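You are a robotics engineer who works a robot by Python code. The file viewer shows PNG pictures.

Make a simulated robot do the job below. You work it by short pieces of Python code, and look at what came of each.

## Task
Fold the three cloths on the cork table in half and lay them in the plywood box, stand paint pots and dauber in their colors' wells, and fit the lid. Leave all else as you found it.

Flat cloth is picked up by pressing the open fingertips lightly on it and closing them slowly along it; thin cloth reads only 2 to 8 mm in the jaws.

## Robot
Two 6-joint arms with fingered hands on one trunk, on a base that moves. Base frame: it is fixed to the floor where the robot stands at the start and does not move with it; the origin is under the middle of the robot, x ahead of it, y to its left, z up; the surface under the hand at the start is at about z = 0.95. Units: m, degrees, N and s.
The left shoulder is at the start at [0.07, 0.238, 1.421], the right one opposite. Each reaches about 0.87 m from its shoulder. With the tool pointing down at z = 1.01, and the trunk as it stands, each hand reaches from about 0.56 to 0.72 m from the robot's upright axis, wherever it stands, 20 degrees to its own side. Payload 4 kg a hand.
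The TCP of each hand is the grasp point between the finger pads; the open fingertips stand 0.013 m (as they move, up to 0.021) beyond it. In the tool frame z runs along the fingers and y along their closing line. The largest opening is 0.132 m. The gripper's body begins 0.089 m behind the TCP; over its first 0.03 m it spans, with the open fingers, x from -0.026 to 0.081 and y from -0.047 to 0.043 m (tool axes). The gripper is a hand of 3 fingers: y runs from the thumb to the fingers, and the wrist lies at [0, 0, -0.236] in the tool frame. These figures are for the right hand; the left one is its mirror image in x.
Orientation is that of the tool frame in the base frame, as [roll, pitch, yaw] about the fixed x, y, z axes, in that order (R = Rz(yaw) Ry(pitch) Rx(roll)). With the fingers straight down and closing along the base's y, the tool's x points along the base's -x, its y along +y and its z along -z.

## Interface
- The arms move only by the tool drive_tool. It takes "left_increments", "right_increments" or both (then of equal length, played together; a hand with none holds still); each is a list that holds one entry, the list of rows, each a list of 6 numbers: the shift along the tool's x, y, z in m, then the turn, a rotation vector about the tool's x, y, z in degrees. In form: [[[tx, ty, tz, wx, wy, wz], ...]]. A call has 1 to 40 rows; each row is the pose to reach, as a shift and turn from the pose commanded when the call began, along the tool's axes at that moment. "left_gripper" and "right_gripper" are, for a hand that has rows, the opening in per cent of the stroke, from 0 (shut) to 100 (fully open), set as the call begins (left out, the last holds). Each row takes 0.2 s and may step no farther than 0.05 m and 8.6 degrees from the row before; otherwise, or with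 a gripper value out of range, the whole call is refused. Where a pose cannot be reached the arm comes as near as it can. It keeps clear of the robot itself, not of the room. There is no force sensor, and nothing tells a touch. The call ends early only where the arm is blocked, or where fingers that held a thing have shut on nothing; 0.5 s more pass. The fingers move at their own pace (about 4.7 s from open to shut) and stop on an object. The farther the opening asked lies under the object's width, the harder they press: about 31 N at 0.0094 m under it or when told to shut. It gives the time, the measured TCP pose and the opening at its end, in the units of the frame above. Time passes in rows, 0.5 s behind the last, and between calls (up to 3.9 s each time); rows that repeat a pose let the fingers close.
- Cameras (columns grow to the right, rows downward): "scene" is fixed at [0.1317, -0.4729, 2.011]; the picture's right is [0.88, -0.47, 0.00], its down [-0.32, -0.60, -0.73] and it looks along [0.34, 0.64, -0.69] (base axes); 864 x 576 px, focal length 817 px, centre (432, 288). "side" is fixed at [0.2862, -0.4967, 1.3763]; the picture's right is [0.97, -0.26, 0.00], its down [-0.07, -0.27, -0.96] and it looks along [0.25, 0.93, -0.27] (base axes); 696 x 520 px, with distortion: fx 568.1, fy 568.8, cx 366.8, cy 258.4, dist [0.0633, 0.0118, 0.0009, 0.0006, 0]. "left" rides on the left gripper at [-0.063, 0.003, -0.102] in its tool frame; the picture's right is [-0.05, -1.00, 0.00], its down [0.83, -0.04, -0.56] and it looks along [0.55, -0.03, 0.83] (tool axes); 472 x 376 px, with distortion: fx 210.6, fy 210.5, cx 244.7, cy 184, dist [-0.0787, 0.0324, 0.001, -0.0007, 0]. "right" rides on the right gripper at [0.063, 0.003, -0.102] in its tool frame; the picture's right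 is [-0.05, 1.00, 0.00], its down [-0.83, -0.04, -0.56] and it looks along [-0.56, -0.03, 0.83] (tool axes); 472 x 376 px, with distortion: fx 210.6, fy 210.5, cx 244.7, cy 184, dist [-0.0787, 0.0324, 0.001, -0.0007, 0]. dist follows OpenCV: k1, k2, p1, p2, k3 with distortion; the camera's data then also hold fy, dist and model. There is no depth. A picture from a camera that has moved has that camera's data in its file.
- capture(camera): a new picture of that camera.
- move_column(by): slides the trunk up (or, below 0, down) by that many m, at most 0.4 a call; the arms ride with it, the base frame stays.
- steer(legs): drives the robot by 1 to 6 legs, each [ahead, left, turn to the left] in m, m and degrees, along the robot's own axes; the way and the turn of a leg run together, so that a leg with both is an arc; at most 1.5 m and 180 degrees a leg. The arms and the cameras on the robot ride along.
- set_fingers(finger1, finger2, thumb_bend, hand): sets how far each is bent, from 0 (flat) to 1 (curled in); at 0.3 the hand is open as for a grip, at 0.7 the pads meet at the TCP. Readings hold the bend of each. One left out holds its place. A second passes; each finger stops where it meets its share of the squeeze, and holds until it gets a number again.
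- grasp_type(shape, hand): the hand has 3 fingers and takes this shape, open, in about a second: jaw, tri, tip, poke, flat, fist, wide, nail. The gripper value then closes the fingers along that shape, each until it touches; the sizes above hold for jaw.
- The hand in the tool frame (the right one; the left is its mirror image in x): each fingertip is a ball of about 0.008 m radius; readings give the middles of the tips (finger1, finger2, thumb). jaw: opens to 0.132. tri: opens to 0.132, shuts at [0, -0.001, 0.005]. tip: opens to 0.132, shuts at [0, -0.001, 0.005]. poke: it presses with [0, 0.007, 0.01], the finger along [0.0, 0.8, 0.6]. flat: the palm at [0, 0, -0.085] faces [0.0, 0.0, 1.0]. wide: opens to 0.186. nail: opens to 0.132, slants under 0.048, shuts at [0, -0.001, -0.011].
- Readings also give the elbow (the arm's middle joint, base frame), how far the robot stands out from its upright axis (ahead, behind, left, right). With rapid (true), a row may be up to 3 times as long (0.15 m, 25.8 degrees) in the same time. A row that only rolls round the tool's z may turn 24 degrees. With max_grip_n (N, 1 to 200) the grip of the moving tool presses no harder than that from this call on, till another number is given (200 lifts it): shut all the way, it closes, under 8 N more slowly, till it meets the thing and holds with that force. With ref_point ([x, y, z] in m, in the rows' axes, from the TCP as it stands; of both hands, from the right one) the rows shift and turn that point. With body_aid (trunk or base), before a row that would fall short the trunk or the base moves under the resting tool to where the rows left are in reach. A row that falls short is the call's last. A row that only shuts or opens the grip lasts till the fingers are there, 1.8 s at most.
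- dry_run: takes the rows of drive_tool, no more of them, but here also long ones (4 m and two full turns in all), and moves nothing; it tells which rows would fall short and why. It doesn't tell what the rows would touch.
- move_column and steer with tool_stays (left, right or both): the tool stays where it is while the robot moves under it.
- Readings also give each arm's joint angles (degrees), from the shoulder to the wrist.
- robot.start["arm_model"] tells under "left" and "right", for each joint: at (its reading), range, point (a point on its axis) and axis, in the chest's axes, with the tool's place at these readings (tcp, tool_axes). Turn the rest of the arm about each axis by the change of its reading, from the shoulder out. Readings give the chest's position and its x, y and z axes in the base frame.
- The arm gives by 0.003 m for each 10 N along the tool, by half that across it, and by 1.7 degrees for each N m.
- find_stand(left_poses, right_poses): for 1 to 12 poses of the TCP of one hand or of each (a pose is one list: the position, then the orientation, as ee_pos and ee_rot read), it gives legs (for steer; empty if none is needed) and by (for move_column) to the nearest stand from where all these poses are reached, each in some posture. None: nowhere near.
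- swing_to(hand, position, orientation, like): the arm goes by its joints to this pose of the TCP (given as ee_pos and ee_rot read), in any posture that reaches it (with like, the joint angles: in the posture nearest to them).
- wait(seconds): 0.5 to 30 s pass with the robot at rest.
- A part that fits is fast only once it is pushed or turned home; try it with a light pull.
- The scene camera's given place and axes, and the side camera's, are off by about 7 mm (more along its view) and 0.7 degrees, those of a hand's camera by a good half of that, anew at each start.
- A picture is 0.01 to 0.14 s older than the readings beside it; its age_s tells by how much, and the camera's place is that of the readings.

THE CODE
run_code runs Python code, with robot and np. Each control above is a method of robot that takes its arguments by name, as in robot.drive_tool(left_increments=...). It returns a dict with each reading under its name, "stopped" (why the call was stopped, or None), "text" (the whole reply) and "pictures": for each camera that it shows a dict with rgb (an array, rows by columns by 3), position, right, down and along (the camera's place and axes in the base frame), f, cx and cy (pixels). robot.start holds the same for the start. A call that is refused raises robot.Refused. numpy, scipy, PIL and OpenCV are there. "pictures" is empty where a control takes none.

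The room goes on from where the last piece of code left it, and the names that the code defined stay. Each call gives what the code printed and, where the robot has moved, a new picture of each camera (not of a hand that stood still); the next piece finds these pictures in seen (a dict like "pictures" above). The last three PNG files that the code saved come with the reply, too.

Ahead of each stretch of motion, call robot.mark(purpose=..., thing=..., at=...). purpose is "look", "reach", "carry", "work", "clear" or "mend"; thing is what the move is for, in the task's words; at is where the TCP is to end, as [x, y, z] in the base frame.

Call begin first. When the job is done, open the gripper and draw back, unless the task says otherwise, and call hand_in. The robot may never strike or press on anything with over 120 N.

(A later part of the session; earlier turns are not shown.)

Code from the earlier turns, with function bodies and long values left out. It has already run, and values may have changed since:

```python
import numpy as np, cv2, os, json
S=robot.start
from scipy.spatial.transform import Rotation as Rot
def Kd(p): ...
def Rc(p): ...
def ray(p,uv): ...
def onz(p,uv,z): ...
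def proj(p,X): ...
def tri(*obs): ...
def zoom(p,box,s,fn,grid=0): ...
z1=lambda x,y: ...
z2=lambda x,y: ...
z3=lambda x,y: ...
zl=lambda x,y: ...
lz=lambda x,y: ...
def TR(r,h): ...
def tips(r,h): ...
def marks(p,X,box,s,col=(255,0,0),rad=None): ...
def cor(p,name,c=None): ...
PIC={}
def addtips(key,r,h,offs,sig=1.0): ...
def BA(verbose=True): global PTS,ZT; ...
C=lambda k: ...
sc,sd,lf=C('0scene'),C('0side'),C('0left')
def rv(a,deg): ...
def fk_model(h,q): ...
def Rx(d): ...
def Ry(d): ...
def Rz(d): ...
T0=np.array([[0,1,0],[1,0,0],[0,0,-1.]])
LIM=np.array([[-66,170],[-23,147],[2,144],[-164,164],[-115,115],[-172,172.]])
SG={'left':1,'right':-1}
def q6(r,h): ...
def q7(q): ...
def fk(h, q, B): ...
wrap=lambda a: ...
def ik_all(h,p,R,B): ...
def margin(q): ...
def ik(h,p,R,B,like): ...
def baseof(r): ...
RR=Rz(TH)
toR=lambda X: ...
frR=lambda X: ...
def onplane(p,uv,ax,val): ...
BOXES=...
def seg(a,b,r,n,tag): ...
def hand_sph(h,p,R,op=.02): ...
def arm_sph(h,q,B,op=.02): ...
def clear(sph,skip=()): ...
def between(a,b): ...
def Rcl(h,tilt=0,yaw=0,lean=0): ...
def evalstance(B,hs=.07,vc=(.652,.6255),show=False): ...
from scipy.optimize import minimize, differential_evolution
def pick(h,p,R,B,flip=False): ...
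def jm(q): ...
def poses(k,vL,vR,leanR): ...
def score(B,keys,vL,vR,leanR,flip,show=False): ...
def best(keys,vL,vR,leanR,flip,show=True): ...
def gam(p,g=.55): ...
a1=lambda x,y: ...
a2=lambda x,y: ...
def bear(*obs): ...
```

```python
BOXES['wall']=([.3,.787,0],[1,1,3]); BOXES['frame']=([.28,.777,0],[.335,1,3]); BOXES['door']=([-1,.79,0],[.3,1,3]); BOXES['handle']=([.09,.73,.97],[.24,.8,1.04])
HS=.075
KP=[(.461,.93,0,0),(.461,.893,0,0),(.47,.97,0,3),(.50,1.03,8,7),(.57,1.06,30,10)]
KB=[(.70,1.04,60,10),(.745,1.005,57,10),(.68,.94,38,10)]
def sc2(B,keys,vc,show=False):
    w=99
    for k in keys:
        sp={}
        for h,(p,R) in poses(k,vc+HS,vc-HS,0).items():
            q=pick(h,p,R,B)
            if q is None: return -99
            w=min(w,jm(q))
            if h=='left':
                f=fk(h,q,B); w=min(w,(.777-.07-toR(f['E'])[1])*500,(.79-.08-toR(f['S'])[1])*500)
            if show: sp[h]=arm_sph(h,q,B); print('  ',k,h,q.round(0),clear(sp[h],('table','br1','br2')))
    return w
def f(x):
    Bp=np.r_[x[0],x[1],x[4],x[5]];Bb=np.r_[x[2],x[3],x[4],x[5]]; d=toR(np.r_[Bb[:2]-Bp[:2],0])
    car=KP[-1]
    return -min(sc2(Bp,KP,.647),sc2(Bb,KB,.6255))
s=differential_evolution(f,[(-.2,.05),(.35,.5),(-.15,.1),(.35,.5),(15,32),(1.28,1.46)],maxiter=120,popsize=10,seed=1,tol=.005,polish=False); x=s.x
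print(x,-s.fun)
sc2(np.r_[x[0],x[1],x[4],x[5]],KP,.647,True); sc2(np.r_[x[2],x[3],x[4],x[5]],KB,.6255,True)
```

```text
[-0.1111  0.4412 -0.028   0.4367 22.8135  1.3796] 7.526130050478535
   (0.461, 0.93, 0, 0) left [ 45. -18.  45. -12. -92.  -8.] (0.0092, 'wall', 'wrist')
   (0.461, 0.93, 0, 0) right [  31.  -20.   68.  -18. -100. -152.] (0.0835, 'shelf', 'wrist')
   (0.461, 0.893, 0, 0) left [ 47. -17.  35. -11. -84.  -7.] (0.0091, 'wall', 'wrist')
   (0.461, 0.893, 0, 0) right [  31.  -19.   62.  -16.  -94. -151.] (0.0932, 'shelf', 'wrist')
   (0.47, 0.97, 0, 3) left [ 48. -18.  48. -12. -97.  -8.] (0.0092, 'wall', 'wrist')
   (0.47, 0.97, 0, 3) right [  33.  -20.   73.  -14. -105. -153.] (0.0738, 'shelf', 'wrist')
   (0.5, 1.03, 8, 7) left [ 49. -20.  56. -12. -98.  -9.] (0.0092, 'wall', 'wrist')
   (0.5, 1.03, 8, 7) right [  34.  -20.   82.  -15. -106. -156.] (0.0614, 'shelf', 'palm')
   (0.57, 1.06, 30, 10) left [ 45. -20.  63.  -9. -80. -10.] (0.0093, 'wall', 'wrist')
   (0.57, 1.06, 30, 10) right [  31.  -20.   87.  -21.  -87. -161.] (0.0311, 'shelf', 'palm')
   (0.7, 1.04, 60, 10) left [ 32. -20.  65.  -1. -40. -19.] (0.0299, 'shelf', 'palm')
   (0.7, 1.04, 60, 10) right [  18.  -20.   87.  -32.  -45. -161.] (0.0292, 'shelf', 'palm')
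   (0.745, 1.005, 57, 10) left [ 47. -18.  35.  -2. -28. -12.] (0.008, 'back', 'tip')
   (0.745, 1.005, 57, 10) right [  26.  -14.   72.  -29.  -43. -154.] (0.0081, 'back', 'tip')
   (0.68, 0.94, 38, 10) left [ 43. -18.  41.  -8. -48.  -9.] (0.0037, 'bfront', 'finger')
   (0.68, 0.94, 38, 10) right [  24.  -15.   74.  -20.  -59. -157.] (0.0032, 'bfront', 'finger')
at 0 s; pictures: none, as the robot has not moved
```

```python
def f2(x): return f(np.r_[x,1.421])
s=differential_evolution(f2,[(-.2,.05),(.35,.5),(-.15,.1),(.35,.5),(15,32)],maxiter=80,popsize=10,seed=1,tol=.005,polish=False); x=s.x
print(x,-s.fun)
sc2(np.r_[x[0],x[1],x[4],1.421],KP,.647,True); sc2(np.r_[x[2],x[3],x[4],1.421],KB,.6255,True)
Bblue=np.r_[x[:2]+frR([0,.2175-.647,0])[:2],x[4],1.421]; print(Bblue)
for z in (1.0,1.05):
  pL,RL=frR([.461,.2925,z]),Rcl('left'); qL=pick('left',pL,RL,Bblue); qR=pick('right',frR([.461,.1425,.98]),Rcl('right'),Bblue); print(qL,qR)
  q0=q6(S,'left'); p0=fk('left',q0,Bblue)['p']
  for t in np.linspace(0,1,11):
    q=q0+(qL-q0)*t; p=fk('left',q,Bblue)['p']; d=(pL-p0)/np.linalg.norm(pL-p0)
    sp=arm_sph('left',q,Bblue,.13)
    print(round(t,1),toR(p),round(np.linalg.norm(np.cross(p-p0,d)),3),clear(sp),between(sp,arm_sph('right',qR,Bblue)))
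```

```text
[-0.0929  0.4461 -0.0054  0.4408 23.2099] 6.54384168404637
   (0.461, 0.93, 0, 0) left [ 41. -18.  45. -13. -87.  -8.] (0.0092, 'wall', 'wrist')
   (0.461, 0.93, 0, 0) right [  26.  -20.   68.  -18.  -95. -152.] (0.0834, 'shelf', 'wrist')
   (0.461, 0.893, 0, 0) left [ 44. -17.  33. -12. -79.  -7.] (0.0091, 'wall', 'wrist')
   (0.461, 0.893, 0, 0) right [  27.  -19.   61.  -17.  -89. -150.] (0.093, 'shelf', 'wrist')
   (0.47, 0.97, 0, 3) left [ 43. -19.  49. -14. -93.  -9.] (0.0092, 'wall', 'wrist')
   (0.47, 0.97, 0, 3) right [  27.  -20.   74.  -15. -101. -153.] (0.0739, 'shelf', 'wrist')
   (0.5, 1.03, 8, 7) left [ 43. -20.  59. -14. -95. -10.] (0.0093, 'wall', 'wrist')
   (0.5, 1.03, 8, 7) right [  28.  -20.   84.  -16. -102. -156.] (0.0614, 'shelf', 'palm')
   (0.57, 1.06, 30, 10) left [ 39. -21.  65. -11. -76. -12.] (0.0094, 'wall', 'wrist')
   (0.57, 1.06, 30, 10) right [  25.  -21.   89.  -22.  -82. -162.] (0.0311, 'shelf', 'palm')
   (0.7, 1.04, 60, 10) left [ 27. -20.  66.   1. -36. -22.] (0.0299, 'shelf', 'palm')
   (0.7, 1.04, 60, 10) right [  12.  -21.   87.  -35.  -40. -158.] (0.0292, 'shelf', 'palm')
   (0.745, 1.005, 57, 10) left [ 42. -18.  36.  -1. -24. -15.] (0.008, 'back', 'tip')
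   (0.745, 1.005, 57, 10) right [  21.  -14.   71.  -32.  -38. -151.] (0.0081, 'back', 'tip')
   (0.68, 0.94, 38, 10) left [ 38. -18.  42.  -8. -44. -10.] (0.0037, 'bfront', 'finger')
   (0.68, 0.94, 38, 10) right [  19.  -15.   73.  -22.  -54. -156.] (0.0032, 'bfront', 'finger')
[-0.0749  0.0169 23.2099  1.421 ]
[ 40.284  -19.808   58.294  -15.2159 -99.9551 -10.3924] [  27.2973  -22.1371   75.0628  -20.1308 -103.3524 -153.4608]
0.0 [0.1338 0.5986 1.3315] 0.0 (0.103, 'door', 'finger') (0.3166, 'sh', 'upper')
0.1 [0.2342 0.5965 1.3371] 0.083 (0.091, 'door', 'wrist') (0.3166, 'sh', 'upper')
0.2 [0.3129 0.6198 1.3804] 0.175 (0.0579, 'door', 'wrist') (0.3166, 'sh', 'upper')
0.3 [0.3567 0.6753 1.4243] 0.251 (0.0126, 'frame', 'cam') (0.3166, 'sh', 'upper')
0.4 [0.3715 0.7498 1.4313] 0.299 (-0.0203, 'door', 'cam') (0.3166, 'sh', 'upper')
0.5 [0.3755 0.8141 1.3811] 0.328 (-0.021, 'frame', 'cam') (0.3166, 'sh', 'upper')
0.6 [0.3878 0.8346 1.2796] 0.347 (-0.013, 'wall', 'finger') (0.3166, 'sh', 'upper')
0.7 [0.4159 0.7863 1.1559] 0.343 (-0.012, 'wall', 'finger') (0.3126, 'upper', 'elbow')
0.8 [0.451  0.6644 1.0494] 0.289 (0.093, 'wall', 'tip') (0.258, 'elbow', 'elbow')
0.9 [0.4728 0.4877 0.9926] 0.171 (0.0702, 'bfront', 'tip') (0.1581, 'wrist', 'wrist')
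1.0 [0.461  0.2925 1.    ] 0.0 (0.089, 'bright', 'tip') (0.0252, 'cam', 'palm')
[  42.1034  -20.943    64.1111  -16.1445 -107.4958  -11.3918] [  27.2973  -22.1371   75.0628  -20.1308 -103.3524 -153.4608]
0.0 [0.1338 0.5986 1.3315] 0.0 (0.103, 'door', 'finger') (0.3166, 'sh', 'upper')
0.1 [0.2371 0.5934 1.3382] 0.082 (0.0939, 'door', 'wrist') (0.3166, 'sh', 'upper')
0.2 [0.3174 0.6135 1.3862] 0.177 (0.064, 'door', 'wrist') (0.3166, 'sh', 'upper')
0.3 [0.3607 0.6668 1.4368] 0.255 (0.0185, 'frame', 'cam') (0.3166, 'sh', 'upper')
0.4 [0.3733 0.7406 1.4503] 0.303 (-0.0104, 'door', 'cam') (0.3166, 'sh', 'upper')
0.5 [0.3755 0.8055 1.4054] 0.326 (-0.021, 'frame', 'cam') (0.3166, 'sh', 'upper')
0.6 [0.3873 0.8268 1.3082] 0.34 (-0.013, 'wall', 'finger') (0.3166, 'sh', 'upper')
0.7 [0.4165 0.7791 1.1889] 0.334 (-0.012, 'wall', 'finger') (0.3105, 'upper', 'elbow')
0.8 [0.4531 0.658  1.0877] 0.281 (0.076, 'shelf', 'finger') (0.2537, 'elbow', 'elbow')
0.9 [0.4749 0.4832 1.0371] 0.167 (0.0864, 'shelf', 'finger') (0.1551, 'wrist', 'wrist')
1.0 [0.461  0.2925 1.05  ] 0.0 (0.082, 'shelf', 'palm') (0.032, 'cam', 'rings')
at 0 s; pictures: none, as the robot has not moved
```

```python
def incs(p0,R0,poses_):
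    return [[float(v) for v in np.r_[R0.T@(p-p0),np.degrees(Rot.from_matrix(R0.T@R).as_rotvec())]] for p,R in poses_]
def ang(Ra,Rb): return np.degrees(Rot.from_matrix(Ra.T@Rb).magnitude())
pL,RL=frR([.461,.2925,.985]),Rcl('left'); qL=pick('left',pL,RL,Bblue); q0=q6(S,'left')
def bez(c,t): c1,c2=c[:6],c[6:]; return (1-t)**3*q0+3*t*(1-t)**2*c1+3*t*t*(1-t)*c2+t**3*qL
def cost(c):
    Q=[bez(c,t) for t in np.linspace(0,1,16)]; F=[fk('left',q,Bblue) for q in Q]
    L=sum(np.linalg.norm(a['p']-b['p'])**2+(ang(a['R'],b['R'])/57.3*.2)**2+np.sum((qa-qb)**2)/57.3**2*.01 for a,b,qa,qb in zip(F,F[1:],Q,Q[1:]))*15
    pen=0
    for q,f_ in zip(Q,F):
        for k in('p','W','E'):
            X=toR(f_[k]); pen+=max(0,X[1]-.62)**2*200+max(0,X[0]-.49)**2*200+max(0,.985-X[2])**2*200+max(0,.29-X[1])**2*200*(k!='E')
        pen+=(np.maximum(0,np.r_[LIM[:,0]+2-q,q-LIM[:,1]+2])**2).sum()*.01
    return L+pen
c0=np.r_[q0+(qL-q0)/3,q0+2*(qL-q0)/3]; s=minimize(cost,c0,method='L-BFGS-B',options=dict(maxiter=60,eps=.05)); cL=s.x; print(s.fun,cL.round(0))
for t in np.linspace(0,1,13):
    q=bez(cL,t); f_=fk('left',q,Bblue); sp=arm_sph('left',q,Bblue,.1)
    print(round(t,2),q.round(0),toR(f_['p']).round(3),toR(f_['R'][:,2]).round(2),clear(sp),between(sp,arm_sph('right',qR,Bblue)))
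def sample(fn,vstep=.04,astep=7.5,nmin=3,ease=.3,N=200):
    """fn(t)-> list of (p,R); returns parameter values with trapezoid speed"""
    T=np.linspace(0,1,N); P=[fn(t) for t in T]
    ds=[max(max(np.linalg.norm(a[0]-b[0])/vstep,ang(a[1],b[1])/astep) for a,b in zip(A,B_))+1e-9 for A,B_ in zip(P,P[1:])]
    s=np.r_[0,np.cumsum(ds)]; L=s[-1]
    n=max(nmin,int(np.ceil(L+min(3,L*ease*2))))
    r=min(3,n/2); tt=np.linspace(0,n,400); v=np.minimum(1,np.minimum(tt,n-tt)/r+.05); c=np.r_[0,np.cumsum((v[1:]+v[:-1])/2)]; c*=L/c[-1]
    return np.interp(np.interp(np.arange(1,n+1),tt,c),s,T)
B0=np.array([0,0,0,1.421])
fnL=lambda t:[(lambda f_:(f_['p'],f_['R']))(fk('left',bez(cL,t),B0))]
ts=sample(fnL,.045,8); print(len(ts))
rows=incs(*fnL(0)[0],[fnL(t)[0] for t in ts])
r=robot.dry_run(left_increments=[rows[:40]]); print(r['text'])
```

```text
1.8506786510890703 [ -50.  150.   78.   10.   36.  -22.  -42.   -3.  207.   47.  -76. -111.]
0.0 [  5. 118. 107. -62.  87. -75.] [0.134 0.599 1.332] [ 0. -0. -1.] (0.1171, 'door', 'finger') (0.3166, 'sh', 'upper')
0.08 [ -8. 122. 103. -45.  73. -65.] [0.183 0.563 1.294] [ 0.1  -0.24 -0.97] (0.1159, 'door', 'wrist') (0.3166, 'sh', 'upper')
0.17 [-17. 120. 103. -29.  57. -59.] [0.235 0.517 1.25 ] [ 0.29 -0.45 -0.84] (0.1148, 'door', 'wrist') (0.3166, 'sh', 'upper')
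0.25 [-24. 112. 108. -16.  40. -57.] [0.275 0.482 1.214] [ 0.53 -0.54 -0.65] (0.1333, 'door', 'wrist') (0.2972, 'tip', 'wrist')
0.33 [-28. 100. 114.  -4.  21. -57.] [0.297 0.469 1.187] [ 0.76 -0.46 -0.47] (0.143, 'door', 'fore') (0.29, 'tip', 'wrist')
0.42 [-30.  85. 121.   5.   3. -59.] [0.301 0.473 1.162] [ 0.9  -0.25 -0.37] (0.163, 'door', 'elbow') (0.2711, 'tip', 'wrist')
0.5 [-29.  67. 127.  12. -16. -60.] [0.295 0.477 1.137] [ 0.93 -0.03 -0.37] (0.1954, 'door', 'elbow') (0.2672, 'tip', 'wrist')
0.58 [-25.  49. 130.  16. -34. -61.] [0.291 0.477 1.114] [ 0.89  0.13 -0.44] (0.2018, 'handle', 'finger') (0.2659, 'finger', 'wrist')
0.67 [-18.  31. 130.  16. -51. -60.] [0.3   0.469 1.089] [ 0.82  0.2  -0.54] (0.1855, 'table', 'tip') (0.2559, 'finger', 'wrist')
0.75 [ -8.  14. 123.  14. -67. -55.] [0.33  0.448 1.057] [ 0.73  0.18 -0.67] (0.1381, 'table', 'tip') (0.2253, 'finger', 'palm')
0.83 [  5.  -1. 110.   8. -80. -46.] [0.383 0.403 1.023] [ 0.6   0.06 -0.8 ] (0.0959, 'table', 'tip') (0.177, 'finger', 'palm')
0.92 [ 21. -13.  88.  -1. -90. -31.] [0.44  0.337 0.998] [ 0.37 -0.07 -0.93] (0.077, 'table', 'tip') (0.0999, 'cam', 'palm')
1.0 [ 40. -19.  56. -15. -98. -10.] [0.461 0.292 0.985] [-0. -0. -1.] (0.0855, 'table', 'tip') (0.0258, 'cam', 'palm')
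39
left hand would fall short: row 25, 26, 27, 28, 29, 30, 31, 32, 33, 34, 35, 36, 37, 38, 39 (row 25: joint 2 at its end (1 is at the shoulder); short by 0.008 m and 227.0 degrees; no clear posture reaches the last pose from here; it does with the base 0.0 m ahead and -0.1 to the left; it does with the tool turned by [-27.0, -12.0, 0.0] degrees about the base axes; with body_aid the robot looks for a place from which the rows are in reach)
left fingertips at the last pose, as now bent (base frame): [[0.664, 0.028, 0.98], [0.672, 0.05, 0.98], [0.528, 0.092, 0.981]]
at 0 s; pictures: scene, side
```

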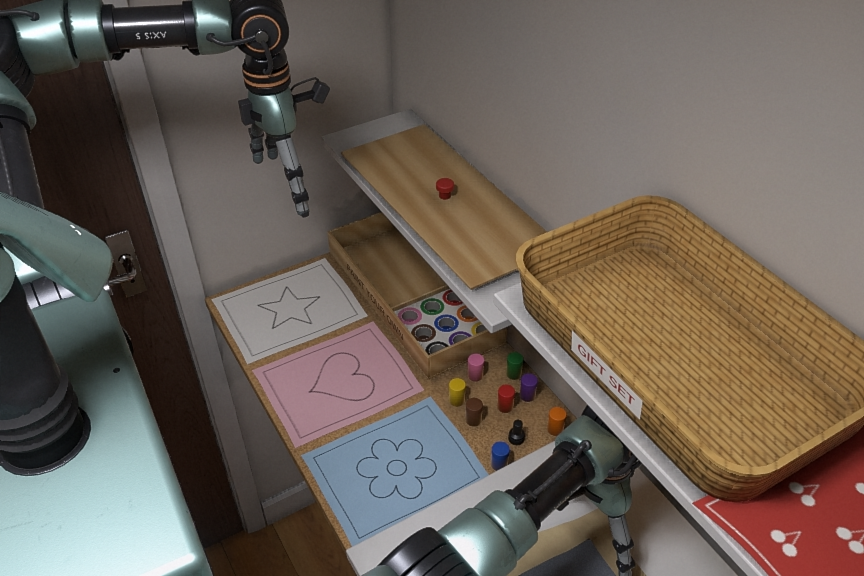

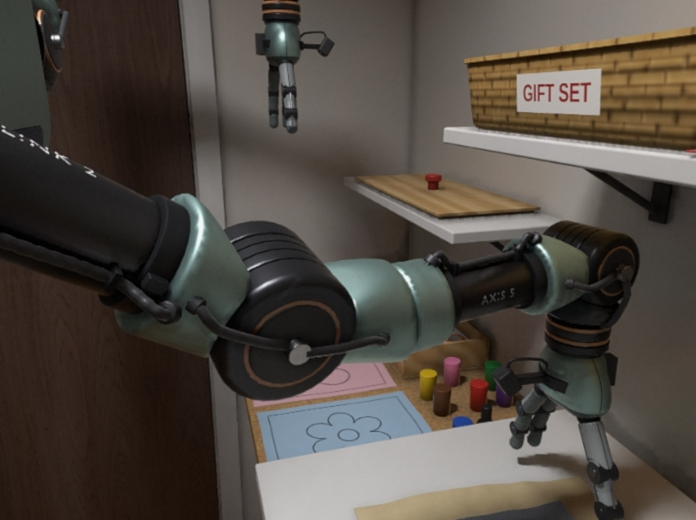

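```python
from scipy.interpolate import CubicSpline, PchipInterpolator
from scipy.spatial.transform import Slerp, RotationSpline
ST=dict(S); CMD={h:TR(S,h) for h in SG}; LOG=[]
def upd(r,sync=True):
    ST.update({k:v for k,v in r.items() if k not in('pictures','text')}); LOG.append({k:v for k,v in r.items() if k!='pictures'})
    if sync:
        for h in SG: CMD[h]=TR(ST,h)
def curB():
    c=np.array(ST['chest position']); ax=np.array(ST['chest axes'])
    return np.array([c[0],c[1],np.degrees(np.arctan2(ax[0][1],ax[0][0])),c[2]])
def show(hands=('left','right')):
    print('t',ST['time'],'stopped',ST['stopped'],'base',ST['robot x, y, heading'],'chest',curB())
    for h in hands:
        p,R=TR(ST,h); print(' ',h,'room',toR(p),'z-axis',toR(R[:,2]).round(3),'y-axis',toR(R[:,1]).round(3),'open',ST[h+'_opening'],'q',q6(ST,h),'tips',ST[h+'_fingertips'])
def check(rows,B=None,op=.03,skip=('table',),verbose=False):
    B=curB() if B is None else B; Q={h:q6(ST,h) for h in SG}; worst={}; n=len(next(iter(rows.values()))); bt=(9,)
    for i in range(n):
        sp={}
        for h in SG:
            if h in rows:
                q=ik(h,*rows[h][i],B,Q[h])
                if q is None: print('  NO IK',h,i); return False
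                if np.abs(q-Q[h]).max()>25: print('  jump',h,i,Q[h].round(0),q.round(0))
                Q[h]=q
            sp[h]=arm_sph(h,Q[h],B,op)
            if h in rows:
                c=clear(sp[h],skip); m=margin(Q[h]); w=worst.setdefault(h,[(9,),(999,)])
                if c[0]<w[0][0]: w[0]=c+(i,)
                if m<w[1][0]: w[1]=(round(float(m),1),i,Q[h].round(0))
                if verbose: print('   ',i,h,toR(rows[h][i][0]).round(3),Q[h].round(0),c)
        b=between(sp['left'],sp['right'])
        if b[0]<bt[0]: bt=b+(i,)
    print('  rows',n,worst,'between',bt); return True
def drive(rows,grip=None,dry=False,sync=True,**kw):
    a={h+'_increments':[incs(*CMD[h],rows[h])] for h in rows}
    if dry:
        r=robot.dry_run(**a); print('  DRY',r['text']); return r
    for h,g in (grip or {}).items(): a[h+'_gripper']=float(np.clip(g/.132*100,0,100))
    r=robot.drive_tool(**a,**kw); upd(r,sync)
    if not sync:
        for h in rows: CMD[h]=rows[h][-1]
    if r['stopped']: print('STOPPED',r['stopped'],r['text'])
    return r
def curve(way):
    """smooth curve through poses [(p,R),...] -> fn(t)"""
    d=np.r_[0,np.cumsum([np.sqrt(np.linalg.norm(a[0]-b[0])+ang(a[1],b[1])*.003)+1e-6 for a,b in zip(way,way[1:])])]; d/=d[-1]
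    P=PchipInterpolator(d,np.array([w[0] for w in way])); R0=way[0][1]
    V=PchipInterpolator(d,np.array([Rot.from_matrix(w[1]@R0.T).as_rotvec() for w in way]))
    return lambda t:(P(t),Rot.from_rotvec(V(t)).as_matrix()@R0)
def plan(ways,vstep=.035,astep=7,nmin=3):
    fs={h:curve([CMD[h]]+w) for h,w in ways.items()}
    ts=sample(lambda t:[f_(t) for f_ in fs.values()],vstep,astep,nmin)
    return {h:[f_(t) for t in ts] for h,f_ in fs.items()}
def rel(p,R,Bfrom,Bto):
    D=Rz(Bto[2]-Bfrom[2]); return D@(p-np.r_[Bfrom[:2],Bfrom[3]])+np.r_[Bto[:2],Bto[3]],D@R
pR,RRr=rel(frR([.48,.1425,1.0]),Rcl('right'),Bblue,B0); print(pR)
rows=plan({'right':[(pR,RRr)]}); check(rows,op=.1); drive(rows,dry=True)
```

```text
[ 0.5614 -0.0824  1.    ]
  rows 13 {'right': [(0.014, 'white', 'tip', 0), (2.4, 12, array([  31.,  -21.,   74.,  -18., -106., -153.]))]} between (0.3208, 'sh', 'upper', 12)
  DRY right hand would fall short: row 3, 4, 5, 6, 7, 8, 9, 10, 11, 12, 13 (row 3: the arm would meet the robot's body; short by 0.006 m and 6.0 degrees; no clear posture reaches the last pose from here; it does with the base 0.0 m ahead and 0.1 to the left; it does with the tool turned by [5.0, 14.0, 0.0] degrees about the base axes; with body_aid the robot looks for a place from which the rows are in reach)
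right fingertips at the last pose, as now bent (base frame): [[0.486, -0.069, 0.996], [0.495, -0.046, 0.996], [0.63, -0.11, 0.997]]
at 0 s; pictures: scene, side
```

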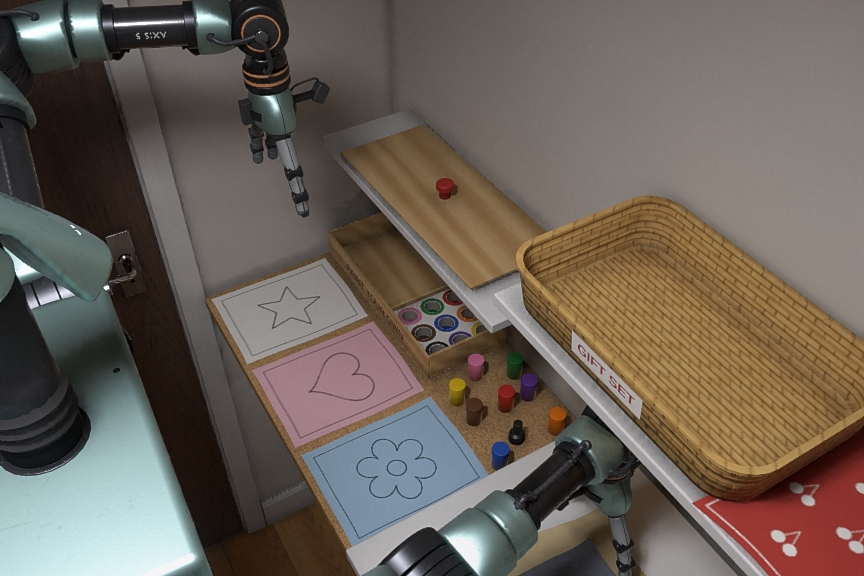

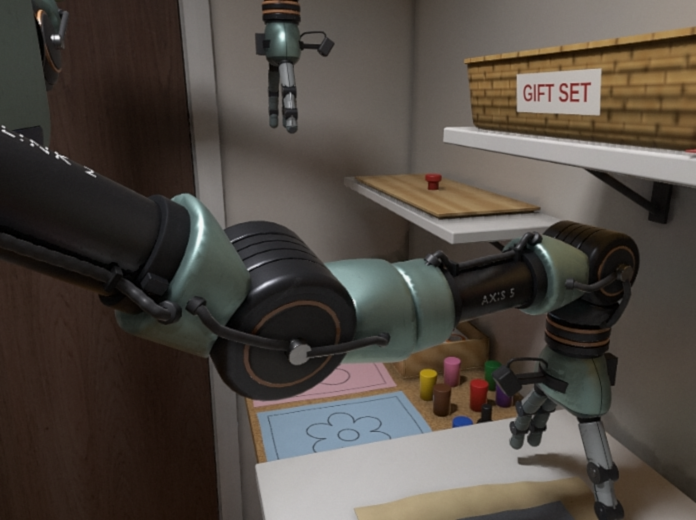

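```python
import re,time
def firstfail(r):
    m=re.search(r'\(row (\d+): ([^;]*);',r['text']); return (int(m.group(1)),m.group(2)) if m else None
def probe(q1,q4,h='right'):
    qc=q6(ST,h); B=curB(); F=lambda q:(lambda f_:(f_['p'],f_['R']))(fk(h,q,B))
    qa=qc.copy(); qa[1]=-5; qb=np.array([q1,-5,q4,-13,-70,-76.])
    Q=[qc+(qa-qc)*t for t in(.33,.66,1)]+[qa+(qb-qa)*t for t in np.linspace(0,1,9)[1:]]
    for q2 in np.arange(-6,-24,-1.):
        q=qb.copy(); q[1]=q2; Q.append(q)
    r=robot.dry_run(**{h+'_increments':[incs(*F(qc),[F(q) for q in Q])]}); ff=firstfail(r)
    return (Q[ff[0]-1].round(0)[:3],ff[1]) if ff else None
t0=time.time()
for q1 in (10,20,30,40,50,60,70,80):
    print(q1,probe(q1,60),round(time.time()-t0,1))
```

```text
10 (array([ 10., -12.,  60.]), "the arm would meet the robot's body") 0.3
20 (array([ 20., -12.,  60.]), "the arm would meet the robot's body") 0.5
30 (array([ 30., -16.,  60.]), "the arm would meet the robot's body") 0.7
40 (array([ 40., -19.,  60.]), "the arm would meet the robot's body") 0.8
50 (array([ 50., -22.,  60.]), "the arm would meet the robot's body") 0.9
60 None 1.0
70 None 1.1
80 None 1.1
at 0 s; pictures: scene, side
```

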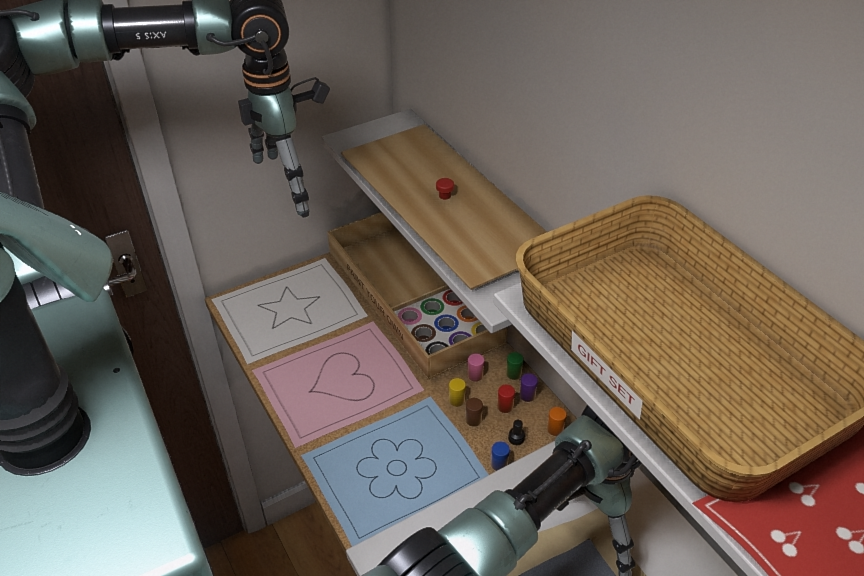

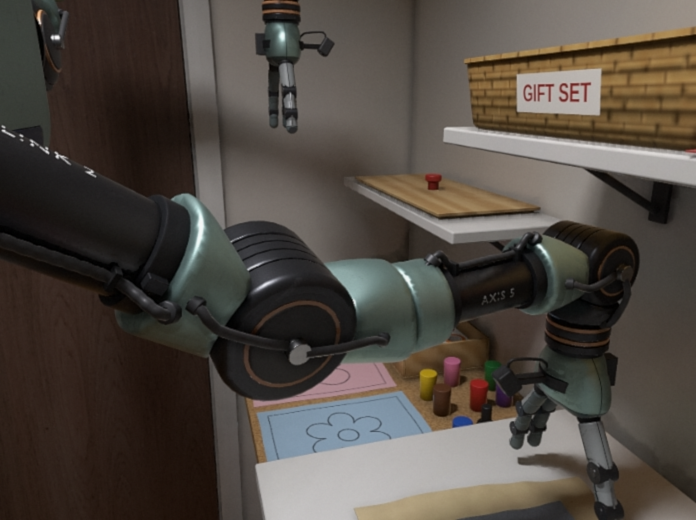

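```python
def q2min(q1): return max(-23,-(11+max(0,q1-18)*.31))
def jm(q):
    m=np.r_[q-LIM[:,0],LIM[:,1]-q]; m[1]=(q[1]-q2min(q[0]))*3; m[2]=(q[2]-18)*.5; return m.min()
def margin(q):
    m=np.r_[q-LIM[:,0],LIM[:,1]-q]; m[1]=q[1]-q2min(q[0]); return m.min()
def opt(KP,KB,hs=.075,vcp=.647):
    global HS
    HS=hs
    def f(x):
        return -min(sc2(np.r_[x[0],x[1],x[4],x[5]],KP,vcp),sc2(np.r_[x[2],x[3],x[4],x[5]],KB,.6255))
    s=differential_evolution(f,[(-.25,.0),(.35,.5),(-.2,.05),(.35,.5),(12,32),(1.12,1.4)],maxiter=100,popsize=10,seed=1,tol=.005,polish=False); x=s.x
    print(x,-s.fun)
    sc2(np.r_[x[0],x[1],x[4],x[5]],KP,vcp,True); sc2(np.r_[x[2],x[3],x[4],x[5]],KB,.6255,True)
    return x
KP=[(.461,.92,0,0),(.461,.893,0,0),(.49,.96,8,6),(.56,1.04,27,12)]
KB=[(.70,1.04,60,12),(.745,1.005,57,12),(.68,.94,38,12)]
x=opt(KP,KB)
```

```text
[-0.1918  0.417  -0.1088  0.4367 17.5826  1.1461] 4.6139425463316055
   (0.461, 0.92, 0, 0) left [  77.  -11.   28.   -3. -105.   -5.] (0.0091, 'wall', 'wrist')
   (0.461, 0.92, 0, 0) right [  70.  -21.   39.   -8. -110. -147.] (0.0839, 'shelf', 'wrist')
   (0.461, 0.893, 0, 0) left [  75.  -11.   27.   -3. -102.   -5.] (0.0006, 'handle', 'elbow')
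   (0.461, 0.893, 0, 0) right [  68.  -21.   39.   -8. -108. -147.] (0.0924, 'shelf', 'wrist')
   (0.49, 0.96, 8, 6) left [  79.  -11.   30.   -1. -102.   -5.] (0.0091, 'wall', 'wrist')
   (0.49, 0.96, 8, 6) right [  69.  -20.   49.   -7. -109. -150.] (0.0855, 'shelf', 'wrist')
   (0.56, 1.04, 27, 12) left [ 86. -11.  27.   1. -86.  -4.] (0.0091, 'wall', 'wrist')
   (0.56, 1.04, 27, 12) right [  73.  -18.   53.   -9.  -97. -155.] (0.0423, 'shelf', 'palm')
   (0.7, 1.04, 60, 12) left [ 60. -16.  60.  -4. -61.  -6.] (-0.0183, 'handle', 'elbow')
   (0.7, 1.04, 60, 12) right [  51.  -20.   77.  -22.  -68. -167.] (0.0297, 'shelf', 'palm')
   (0.745, 1.005, 57, 12) left [ 75. -15.  27.  -2. -46.  -3.] (0.0039, 'handle', 'elbow')
   (0.745, 1.005, 57, 12) right [  58.  -15.   61.  -18.  -62. -163.] (0.0081, 'back', 'tip')
   (0.68, 0.94, 38, 12) left [ 68. -15.  39.  -4. -70.  -3.] (-0.0231, 'handle', 'elbow')
   (0.68, 0.94, 38, 12) right [  54.  -16.   65.  -13.  -81. -162.] (0.0031, 'bfront', 'finger')
at 0 s; pictures: none, as the robot has not moved
```

```python
BOXES['handle']=([.095,.735,.995],[.225,.8,1.03])
def dbox(X,n): lo,hi=BOXES[n]; return np.linalg.norm(np.maximum(0,np.maximum(np.array(lo)-X,X-np.array(hi))),axis=-1)
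def sc2(B,keys,vc,show=False):
    w=99
    for k in keys:
        sp={}
        for h,(p,R) in poses(k,vc+HS,vc-HS,0).items():
            q=pick(h,p,R,B)
            if q is None: return -99
            w=min(w,jm(q))
            if h=='left':
                f=fk(h,q,B); e=f['R2'][:,1]; X=toR(np.array([f['E']+.02*e,.8*f['E']+.2*f['S'],.6*f['E']+.4*f['S'],.8*f['E']+.2*f['W']]))
                w=min(w,(min(dbox(X,'handle').min(),dbox(X,'frame').min())-.055)*400,(.79-.075-toR(f['S'])[1])*400)
            if show: sp[h]=arm_sph(h,q,B); print('  ',k,h,q.round(0),round(jm(q),1),clear(sp[h],('table','br1','br2')))
    return w
def opt(KP,KB,hs=.075,vcp=.647,vcb=.615,show=True):
    global HS
    HS=hs
    def f(x):
        return -min(sc2(np.r_[x[0],x[1],x[4],x[5]],KP,vcp),sc2(np.r_[x[2],x[3],x[4],x[5]],KB,vcb))
    s=differential_evolution(f,[(-.25,.0),(.35,.5),(-.2,.05),(.33,.5),(12,32),(1.12,1.4)],maxiter=100,popsize=10,seed=1,tol=.005,polish=False); x=s.x
    print(x,-s.fun)
    if show: sc2(np.r_[x[0],x[1],x[4],x[5]],KP,vcp,True); sc2(np.r_[x[2],x[3],x[4],x[5]],KB,vcb,True)
    return x
KP=[(.461,.893,0,0),(.56,1.04,27,13)]
KB=[(.70,1.04,60,13),(.745,1.005,57,13),(.68,.94,38,13)]
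x=opt(KP,KB,.08,.647)
```

```text
[-0.1596  0.3888 -0.0806  0.4152 23.2463  1.1996] 3.9506747734229126
   (0.461, 0.893, 0, 0) left [ 70. -13.  26.  -5. -97.  -9.] 4.1 (0.0042, 'wall', 'wrist')
   (0.461, 0.893, 0, 0) right [  53.  -21.   56.  -13. -111. -147.] 4.1 (0.0923, 'shelf', 'wrist')
   (0.56, 1.04, 27, 13) left [ 76. -14.  36.   1. -86.  -8.] 9.2 (0.0042, 'wall', 'wrist')
   (0.56, 1.04, 27, 13) right [  58.  -18.   72.  -13. -101. -155.] 14.4 (0.0423, 'shelf', 'palm')
   (0.7, 1.04, 60, 13) left [ 54. -21.  60.  -3. -56. -10.] 4.3 (0.0129, 'handle', 'elbow')
   (0.7, 1.04, 60, 13) right [  39.  -16.   90.  -22.  -68. -168.] 4.0 (0.0299, 'shelf', 'palm')
   (0.745, 1.005, 57, 13) left [ 70. -19.  26.  -1. -40.  -6.] 4.0 (0.008, 'back', 'tip')
   (0.745, 1.005, 57, 13) right [  44.  -11.   76.  -17.  -63. -164.] 8.4 (0.0082, 'back', 'tip')
   (0.68, 0.94, 38, 13) left [ 63. -19.  37.  -5. -64.  -6.] 9.6 (0.0037, 'bfront', 'finger')
   (0.68, 0.94, 38, 13) right [  41.  -12.   80.  -12.  -81. -162.] 10.5 (0.0031, 'bfront', 'finger')
at 0 s; pictures: none, as the robot has not moved
```

```python
def Rcl(h,tilt=0,yaw=0,lean=0): return RR@Rz(yaw)@Ry(-tilt)@Rx(lean)@T0
for L in (13,18):
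    KP=[(.461,.893,0,L),(.56,1.04,27,L)]
    KB=[(.70,1.04,60,L),(.745,1.005,57,L),(.68,.94,38,L)]
    x=opt(KP,KB,.075,.647)
    ps=poses(KP[0],.2175+.075,.2175-.075,0); a,b=hand_sph('left',*ps['left'],.05),hand_sph('right',*ps['right'],.05); print(between(a,b),clear(b,('table',)))
```

```text
[-0.1528  0.3583 -0.0791  0.4101 23.8164  1.1742] 4.5454524306634845
   (0.461, 0.893, 0, 13) left [  72.  -12.   28.   -4. -100.  -11.] 4.9 (0.0093, 'wall', 'wrist')
   (0.461, 0.893, 0, 13) right [  51.  -20.   64.   -2. -109.   35.] 4.6 (0.0952, 'bfront', 'finger')
   (0.56, 1.04, 27, 13) left [ 80. -12.  33.   3. -87. -10.] 7.6 (0.0093, 'wall', 'wrist')
   (0.56, 1.04, 27, 13) right [  63.  -20.   65.  -14. -100.   28.] 8.5 (0.0443, 'shelf', 'palm')
   (0.7, 1.04, 60, 13) left [ 57. -21.  60.  -3. -59. -10.] 4.6 (0.0154, 'handle', 'elbow')
   (0.7, 1.04, 60, 13) right [ 42. -17.  90. -23. -71.  12.] 4.5 (0.0316, 'shelf', 'palm')
   (0.745, 1.005, 57, 13) left [ 72. -19.  27.  -1. -43.  -6.] 4.6 (0.008, 'back', 'tip')
   (0.745, 1.005, 57, 13) right [ 47. -11.  77. -18. -66.  17.] 26.0 (0.0059, 'back', 'tip')
   (0.68, 0.94, 38, 13) left [ 65. -20.  38.  -5. -67.  -6.] 9.9 (0.0037, 'bfront', 'finger')
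   (0.68, 0.94, 38, 13) right [ 44. -13.  80. -13. -84.  19.] 19.5 (0.0034, 'bfront', 'finger')
(0.0067, 'cam', 'cam') (0.0112, 'white', 'finger')
[-0.1545  0.3769 -0.0769  0.4043 23.1939  1.1895] 6.362587509723308
   (0.461, 0.893, 0, 18) left [  68.  -13.   32.   -5. -100.  -10.] 6.8 (0.0093, 'wall', 'wrist')
   (0.461, 0.893, 0, 18) right [  46.  -17.   71.    3. -108.   34.] 6.7 (0.0952, 'bfront', 'finger')
   (0.56, 1.04, 27, 18) left [ 76. -13.  39.   1. -88.  -9.] 10.3 (0.0092, 'wall', 'wrist')
   (0.56, 1.04, 27, 18) right [ 58. -18.  73.  -8. -99.  25.] 15.5 (0.0445, 'shelf', 'palm')
   (0.7, 1.04, 60, 18) left [ 54. -20.  62.  -3. -58. -11.] 6.4 (0.0193, 'handle', 'elbow')
   (0.7, 1.04, 60, 18) right [ 40. -16.  91. -16. -69.  10.] 6.4 (0.0332, 'shelf', 'palm')
   (0.745, 1.005, 57, 18) left [ 69. -18.  31.  -1. -44.  -7.] 6.4 (0.008, 'back', 'tip')
   (0.745, 1.005, 57, 18) right [ 45. -10.  77. -11. -63.  14.] 27.3 (0.0052, 'back', 'tip')
   (0.68, 0.94, 38, 18) left [ 63. -19.  40.  -4. -66.  -7.] 11.2 (0.0037, 'bfront', 'finger')
   (0.68, 0.94, 38, 18) right [ 42. -11.  80.  -7. -81.  17.] 20.5 (0.0032, 'bfront', 'finger')
(0.0174, 'cam', 'cam') (0.0047, 'white', 'finger')
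at 0 s; pictures: none, as the robot has not moved
```

```python
L=16
KP=[(.461,.893,2,L),(.55,1.03,27,L),(.66,1.05,58,L)]
KB=[(.71,1.04,60,L),(.745,.99,62,L),(.685,.93,40,L)]
x=opt(KP,KB,.075,.647)
```

```text
[-0.1594  0.4014 -0.0773  0.4059 23.3245  1.2119] 7.367135107717928
   (0.461, 0.893, 2, 16) left [ 64. -15.  36.  -6. -98.  -8.] 8.8 (0.0092, 'wall', 'wrist')
   (0.461, 0.893, 2, 16) right [  42.  -16.   74.    1. -108.   31.] 7.4 (0.0968, 'bfront', 'finger')
   (0.55, 1.03, 27, 16) left [ 69. -16.  46.  -2. -89.  -8.] 13.9 (0.0092, 'wall', 'wrist')
   (0.55, 1.03, 27, 16) right [  52.  -17.   79.  -10. -100.   23.] 13.8 (0.0582, 'shelf', 'palm')
   (0.66, 1.05, 58, 16) left [ 69. -15.  34.   4. -46. -11.] 7.8 (0.0093, 'wall', 'wrist')
   (0.66, 1.05, 58, 16) right [ 49. -15.  73. -19. -63.  17.] 17.3 (0.0278, 'shelf', 'palm')
   (0.71, 1.04, 60, 16) left [ 55. -20.  57.  -2. -53. -11.] 7.5 (0.0215, 'handle', 'elbow')
   (0.71, 1.04, 60, 16) right [ 39. -15.  87. -18. -65.  12.] 7.4 (0.0303, 'shelf', 'rings')
   (0.745, 0.99, 62, 16) left [ 62. -18.  33.   0. -35. -10.] 7.4 (0.009, 'back', 'tip')
   (0.745, 0.99, 62, 16) right [ 39. -11.  76. -16. -53.  15.] 18.6 (0.0063, 'back', 'tip')
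   (0.685, 0.93, 40, 16) left [ 61. -18.  37.  -4. -59.  -7.] 9.5 (0.0015, 'bfront', 'finger')
   (0.685, 0.93, 40, 16) right [ 39. -12.  78. -10. -75.  18.] 16.5 (0.0005, 'bfront', 'finger')
at 0 s; pictures: none, as the robot has not moved
```

```python
HD=23.3; ZC=1.212
BW=np.array([-.1594,.4014]); BB=np.array([-.0773,.4059])
Bblue=np.r_[BW+frR([0,.223-.647,0])[:2],HD,1.421]; print(Bblue)
def leg(to,fr=None):
    fr=np.array(ST['robot x, y, heading']) if fr is None else fr
    dth=to[2]-fr[2]; d=np.r_[np.array(to[:2])-fr[:2],0]; a=np.radians(dth)/2
    v=Rz(-(fr[2]+dth/2))@d/(np.sinc(a/np.pi))
    return [float(v[0]),float(v[1]),float(dth)]
lg=leg(Bblue); print(lg)
for t in np.linspace(0,1,6):
    th=np.radians(lg[2]*t); d=Rz(np.degrees(th/2))@np.array([lg[0],lg[1],0])*t*np.sinc(th/2/np.pi); B=np.r_[d[:2],np.degrees(th),1.421]
    print(B,[clear(arm_sph(h,q6(ST,h),B,.132)) for h in SG],clear(arm_sph('right',q6(ST,'right'),B,.132),('white',)))
robot.mark(purpose='reach',thing='blue cloth',at=[float(v) for v in frR([.461,.223,.986])])
r=robot.steer(legs=[lg]); upd(r); show(); print(r['text'])
```

```text
[-0.1416 -0.0222 23.3     1.421 ]
[-0.1441272252640588, 0.003418104346866204, 23.1]
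[-0.     0.     0.     1.421] [(0.1801, 'shelf', 'tip'), (0.0146, 'white', 'tip')] (0.0563, 'upper', 'wrist')
[-0.0288 -0.0005  4.62    1.421 ] [(0.2027, 'door', 'elbow'), (0.0146, 'white', 'tip')] (0.0563, 'upper', 'wrist')
[-0.0575 -0.0033  9.24    1.421 ] [(0.1757, 'frame', 'finger'), (0.0146, 'white', 'tip')] (0.0563, 'upper', 'wrist')
[-0.0859 -0.0084 13.86    1.421 ] [(0.1668, 'door', 'finger'), (0.0146, 'white', 'tip')] (0.0565, 'upper', 'wrist')
[-0.1138 -0.0157 18.48    1.421 ] [(0.1512, 'door', 'finger'), (0.0146, 'white', 'tip')] (0.0644, 'upper', 'wrist')
[-0.1409 -0.0253 23.1     1.421 ] [(0.1419, 'door', 'finger'), (0.0146, 'white', 'tip')] (0.0879, 'table', 'tip')
t 2.2 stopped None base [-0.1387, -0.0244, 22.7] chest [-0.1396 -0.021  22.7367  1.4211]
  left room [0.0726 0.5611 1.3303] z-axis [ 0.    -0.006 -1.   ] y-axis [-0.345  0.938 -0.005] open 0.1318 q [  4.5 117.7 106.6 -62.   86.7 -75.5] tips [[-0.0118, 0.0738, 0.0053], [0.0123, 0.0737, 0.0052], [-0.0004, -0.0752, 0.0044]]
  right room [0.4546 0.1521 0.9867] z-axis [ 0.001 -0.002 -1.   ] y-axis [-0.349  0.937 -0.002] open 0.1318 q [ 46.7 -19.5  44.8 -13.2 -93.1 -76.3] tips [[0.0123, 0.0742, 0.0043], [-0.0119, 0.0733, 0.0052], [-0.0003, -0.0755, 0.0033]]
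time: 2.2
left_ee_pos: [0.049, 0.5636, 1.3303]
left_ee_rot: [-179.7, -0.1, -157.4]
left_opening: 0.1318
left_shape: jaw
left_bend: [0.3, 0.3, 0.3]
left_fingertips: [[-0.0118, 0.0738, 0.0053], [0.0123, 0.0737, 0.0052], [-0.0004, -0.0752, 0.0044]]
left_joint angles: [4.5, 117.7, 0.0, 106.6, -62.0, 86.7, -75.5]
left_elbow: [-0.261, 0.491, 1.572]
right_ee_pos: [0.4478, 0.171, 0.9867]
right_ee_rot: [-179.9, 0.0, -157.2]
right_opening: 0.1318
right_shape: jaw
right_bend: [0.3, 0.3, 0.3]
right_fingertips: [[0.0123, 0.0742, 0.0043], [-0.0119, 0.0733, 0.0052], [-0.0003, -0.0755, 0.0033]]
right_joint angles: [46.7, -19.5, 0.0, 44.8, -13.2, -93.1, -76.3]
right_elbow: [0.196, -0.025, 1.236]
trunk travel left (down, up): [-0.867, 0.073]
robot x, y, heading: [-0.1387, -0.0244, 22.7]
stands out: [0.66, 0.26, 0.6, 0.3]
chest position: [-0.1396, -0.021, 1.4211]
chest axes: [[0.9223, 0.3865, -0.0015], [-0.3865, 0.9223, -0.0018], [0.0006, 0.0023, 1.0]]
at 2 s; pictures: scene, right, left, side
```

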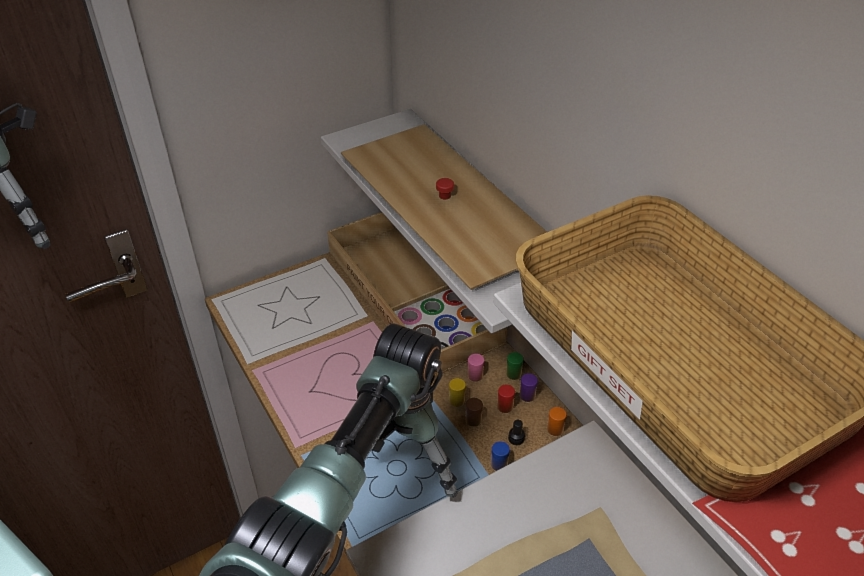

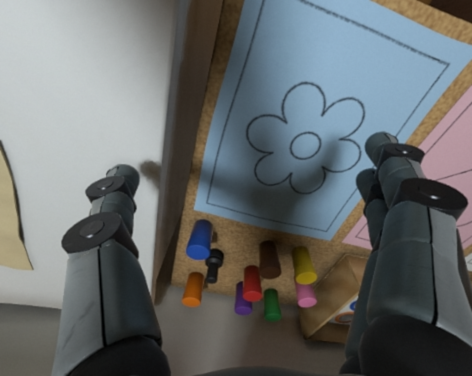

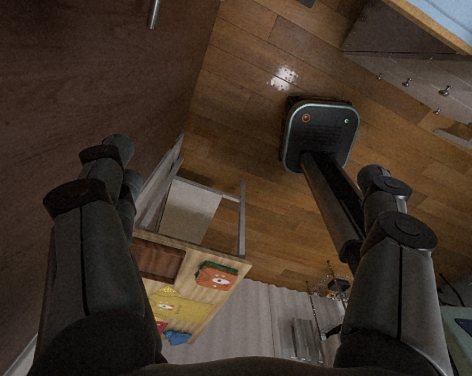

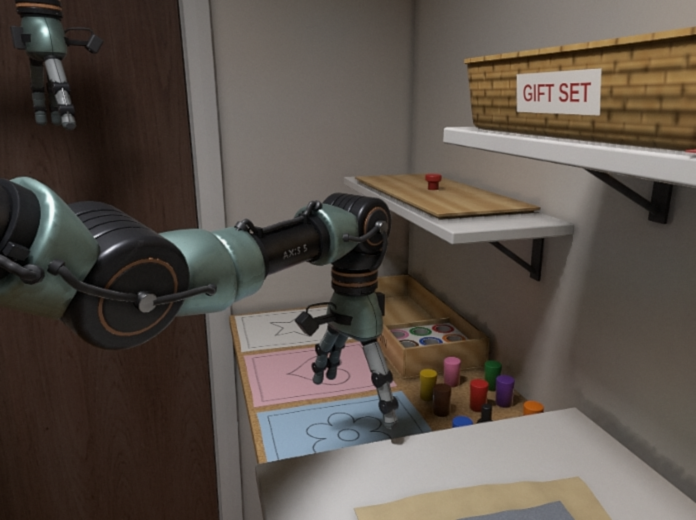

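```python
NP=[0]
def keep():
    NP[0]+=1
    for n,p in seen.items(): PIC[f'{NP[0]}{n}']=(n,p)
    print('kept',NP[0],list(seen)); STS[NP[0]]=dict(ST)
STS={0:S}
keep()
zoom(gam(C('1right'),.8),(160,0,472,350),4,'z1.png',20)
zoom(gam(C('1side'),.7),(360,230,580,440),6,'z2.png',20)
zoom(gam(C('1scene'),.7),(310,200,600,490),5,'z3.png',20)
```

```text
kept 1 ['scene', 'right', 'left', 'side']
at 2 s; pictures: z1.png, z2.png, z3.png
```

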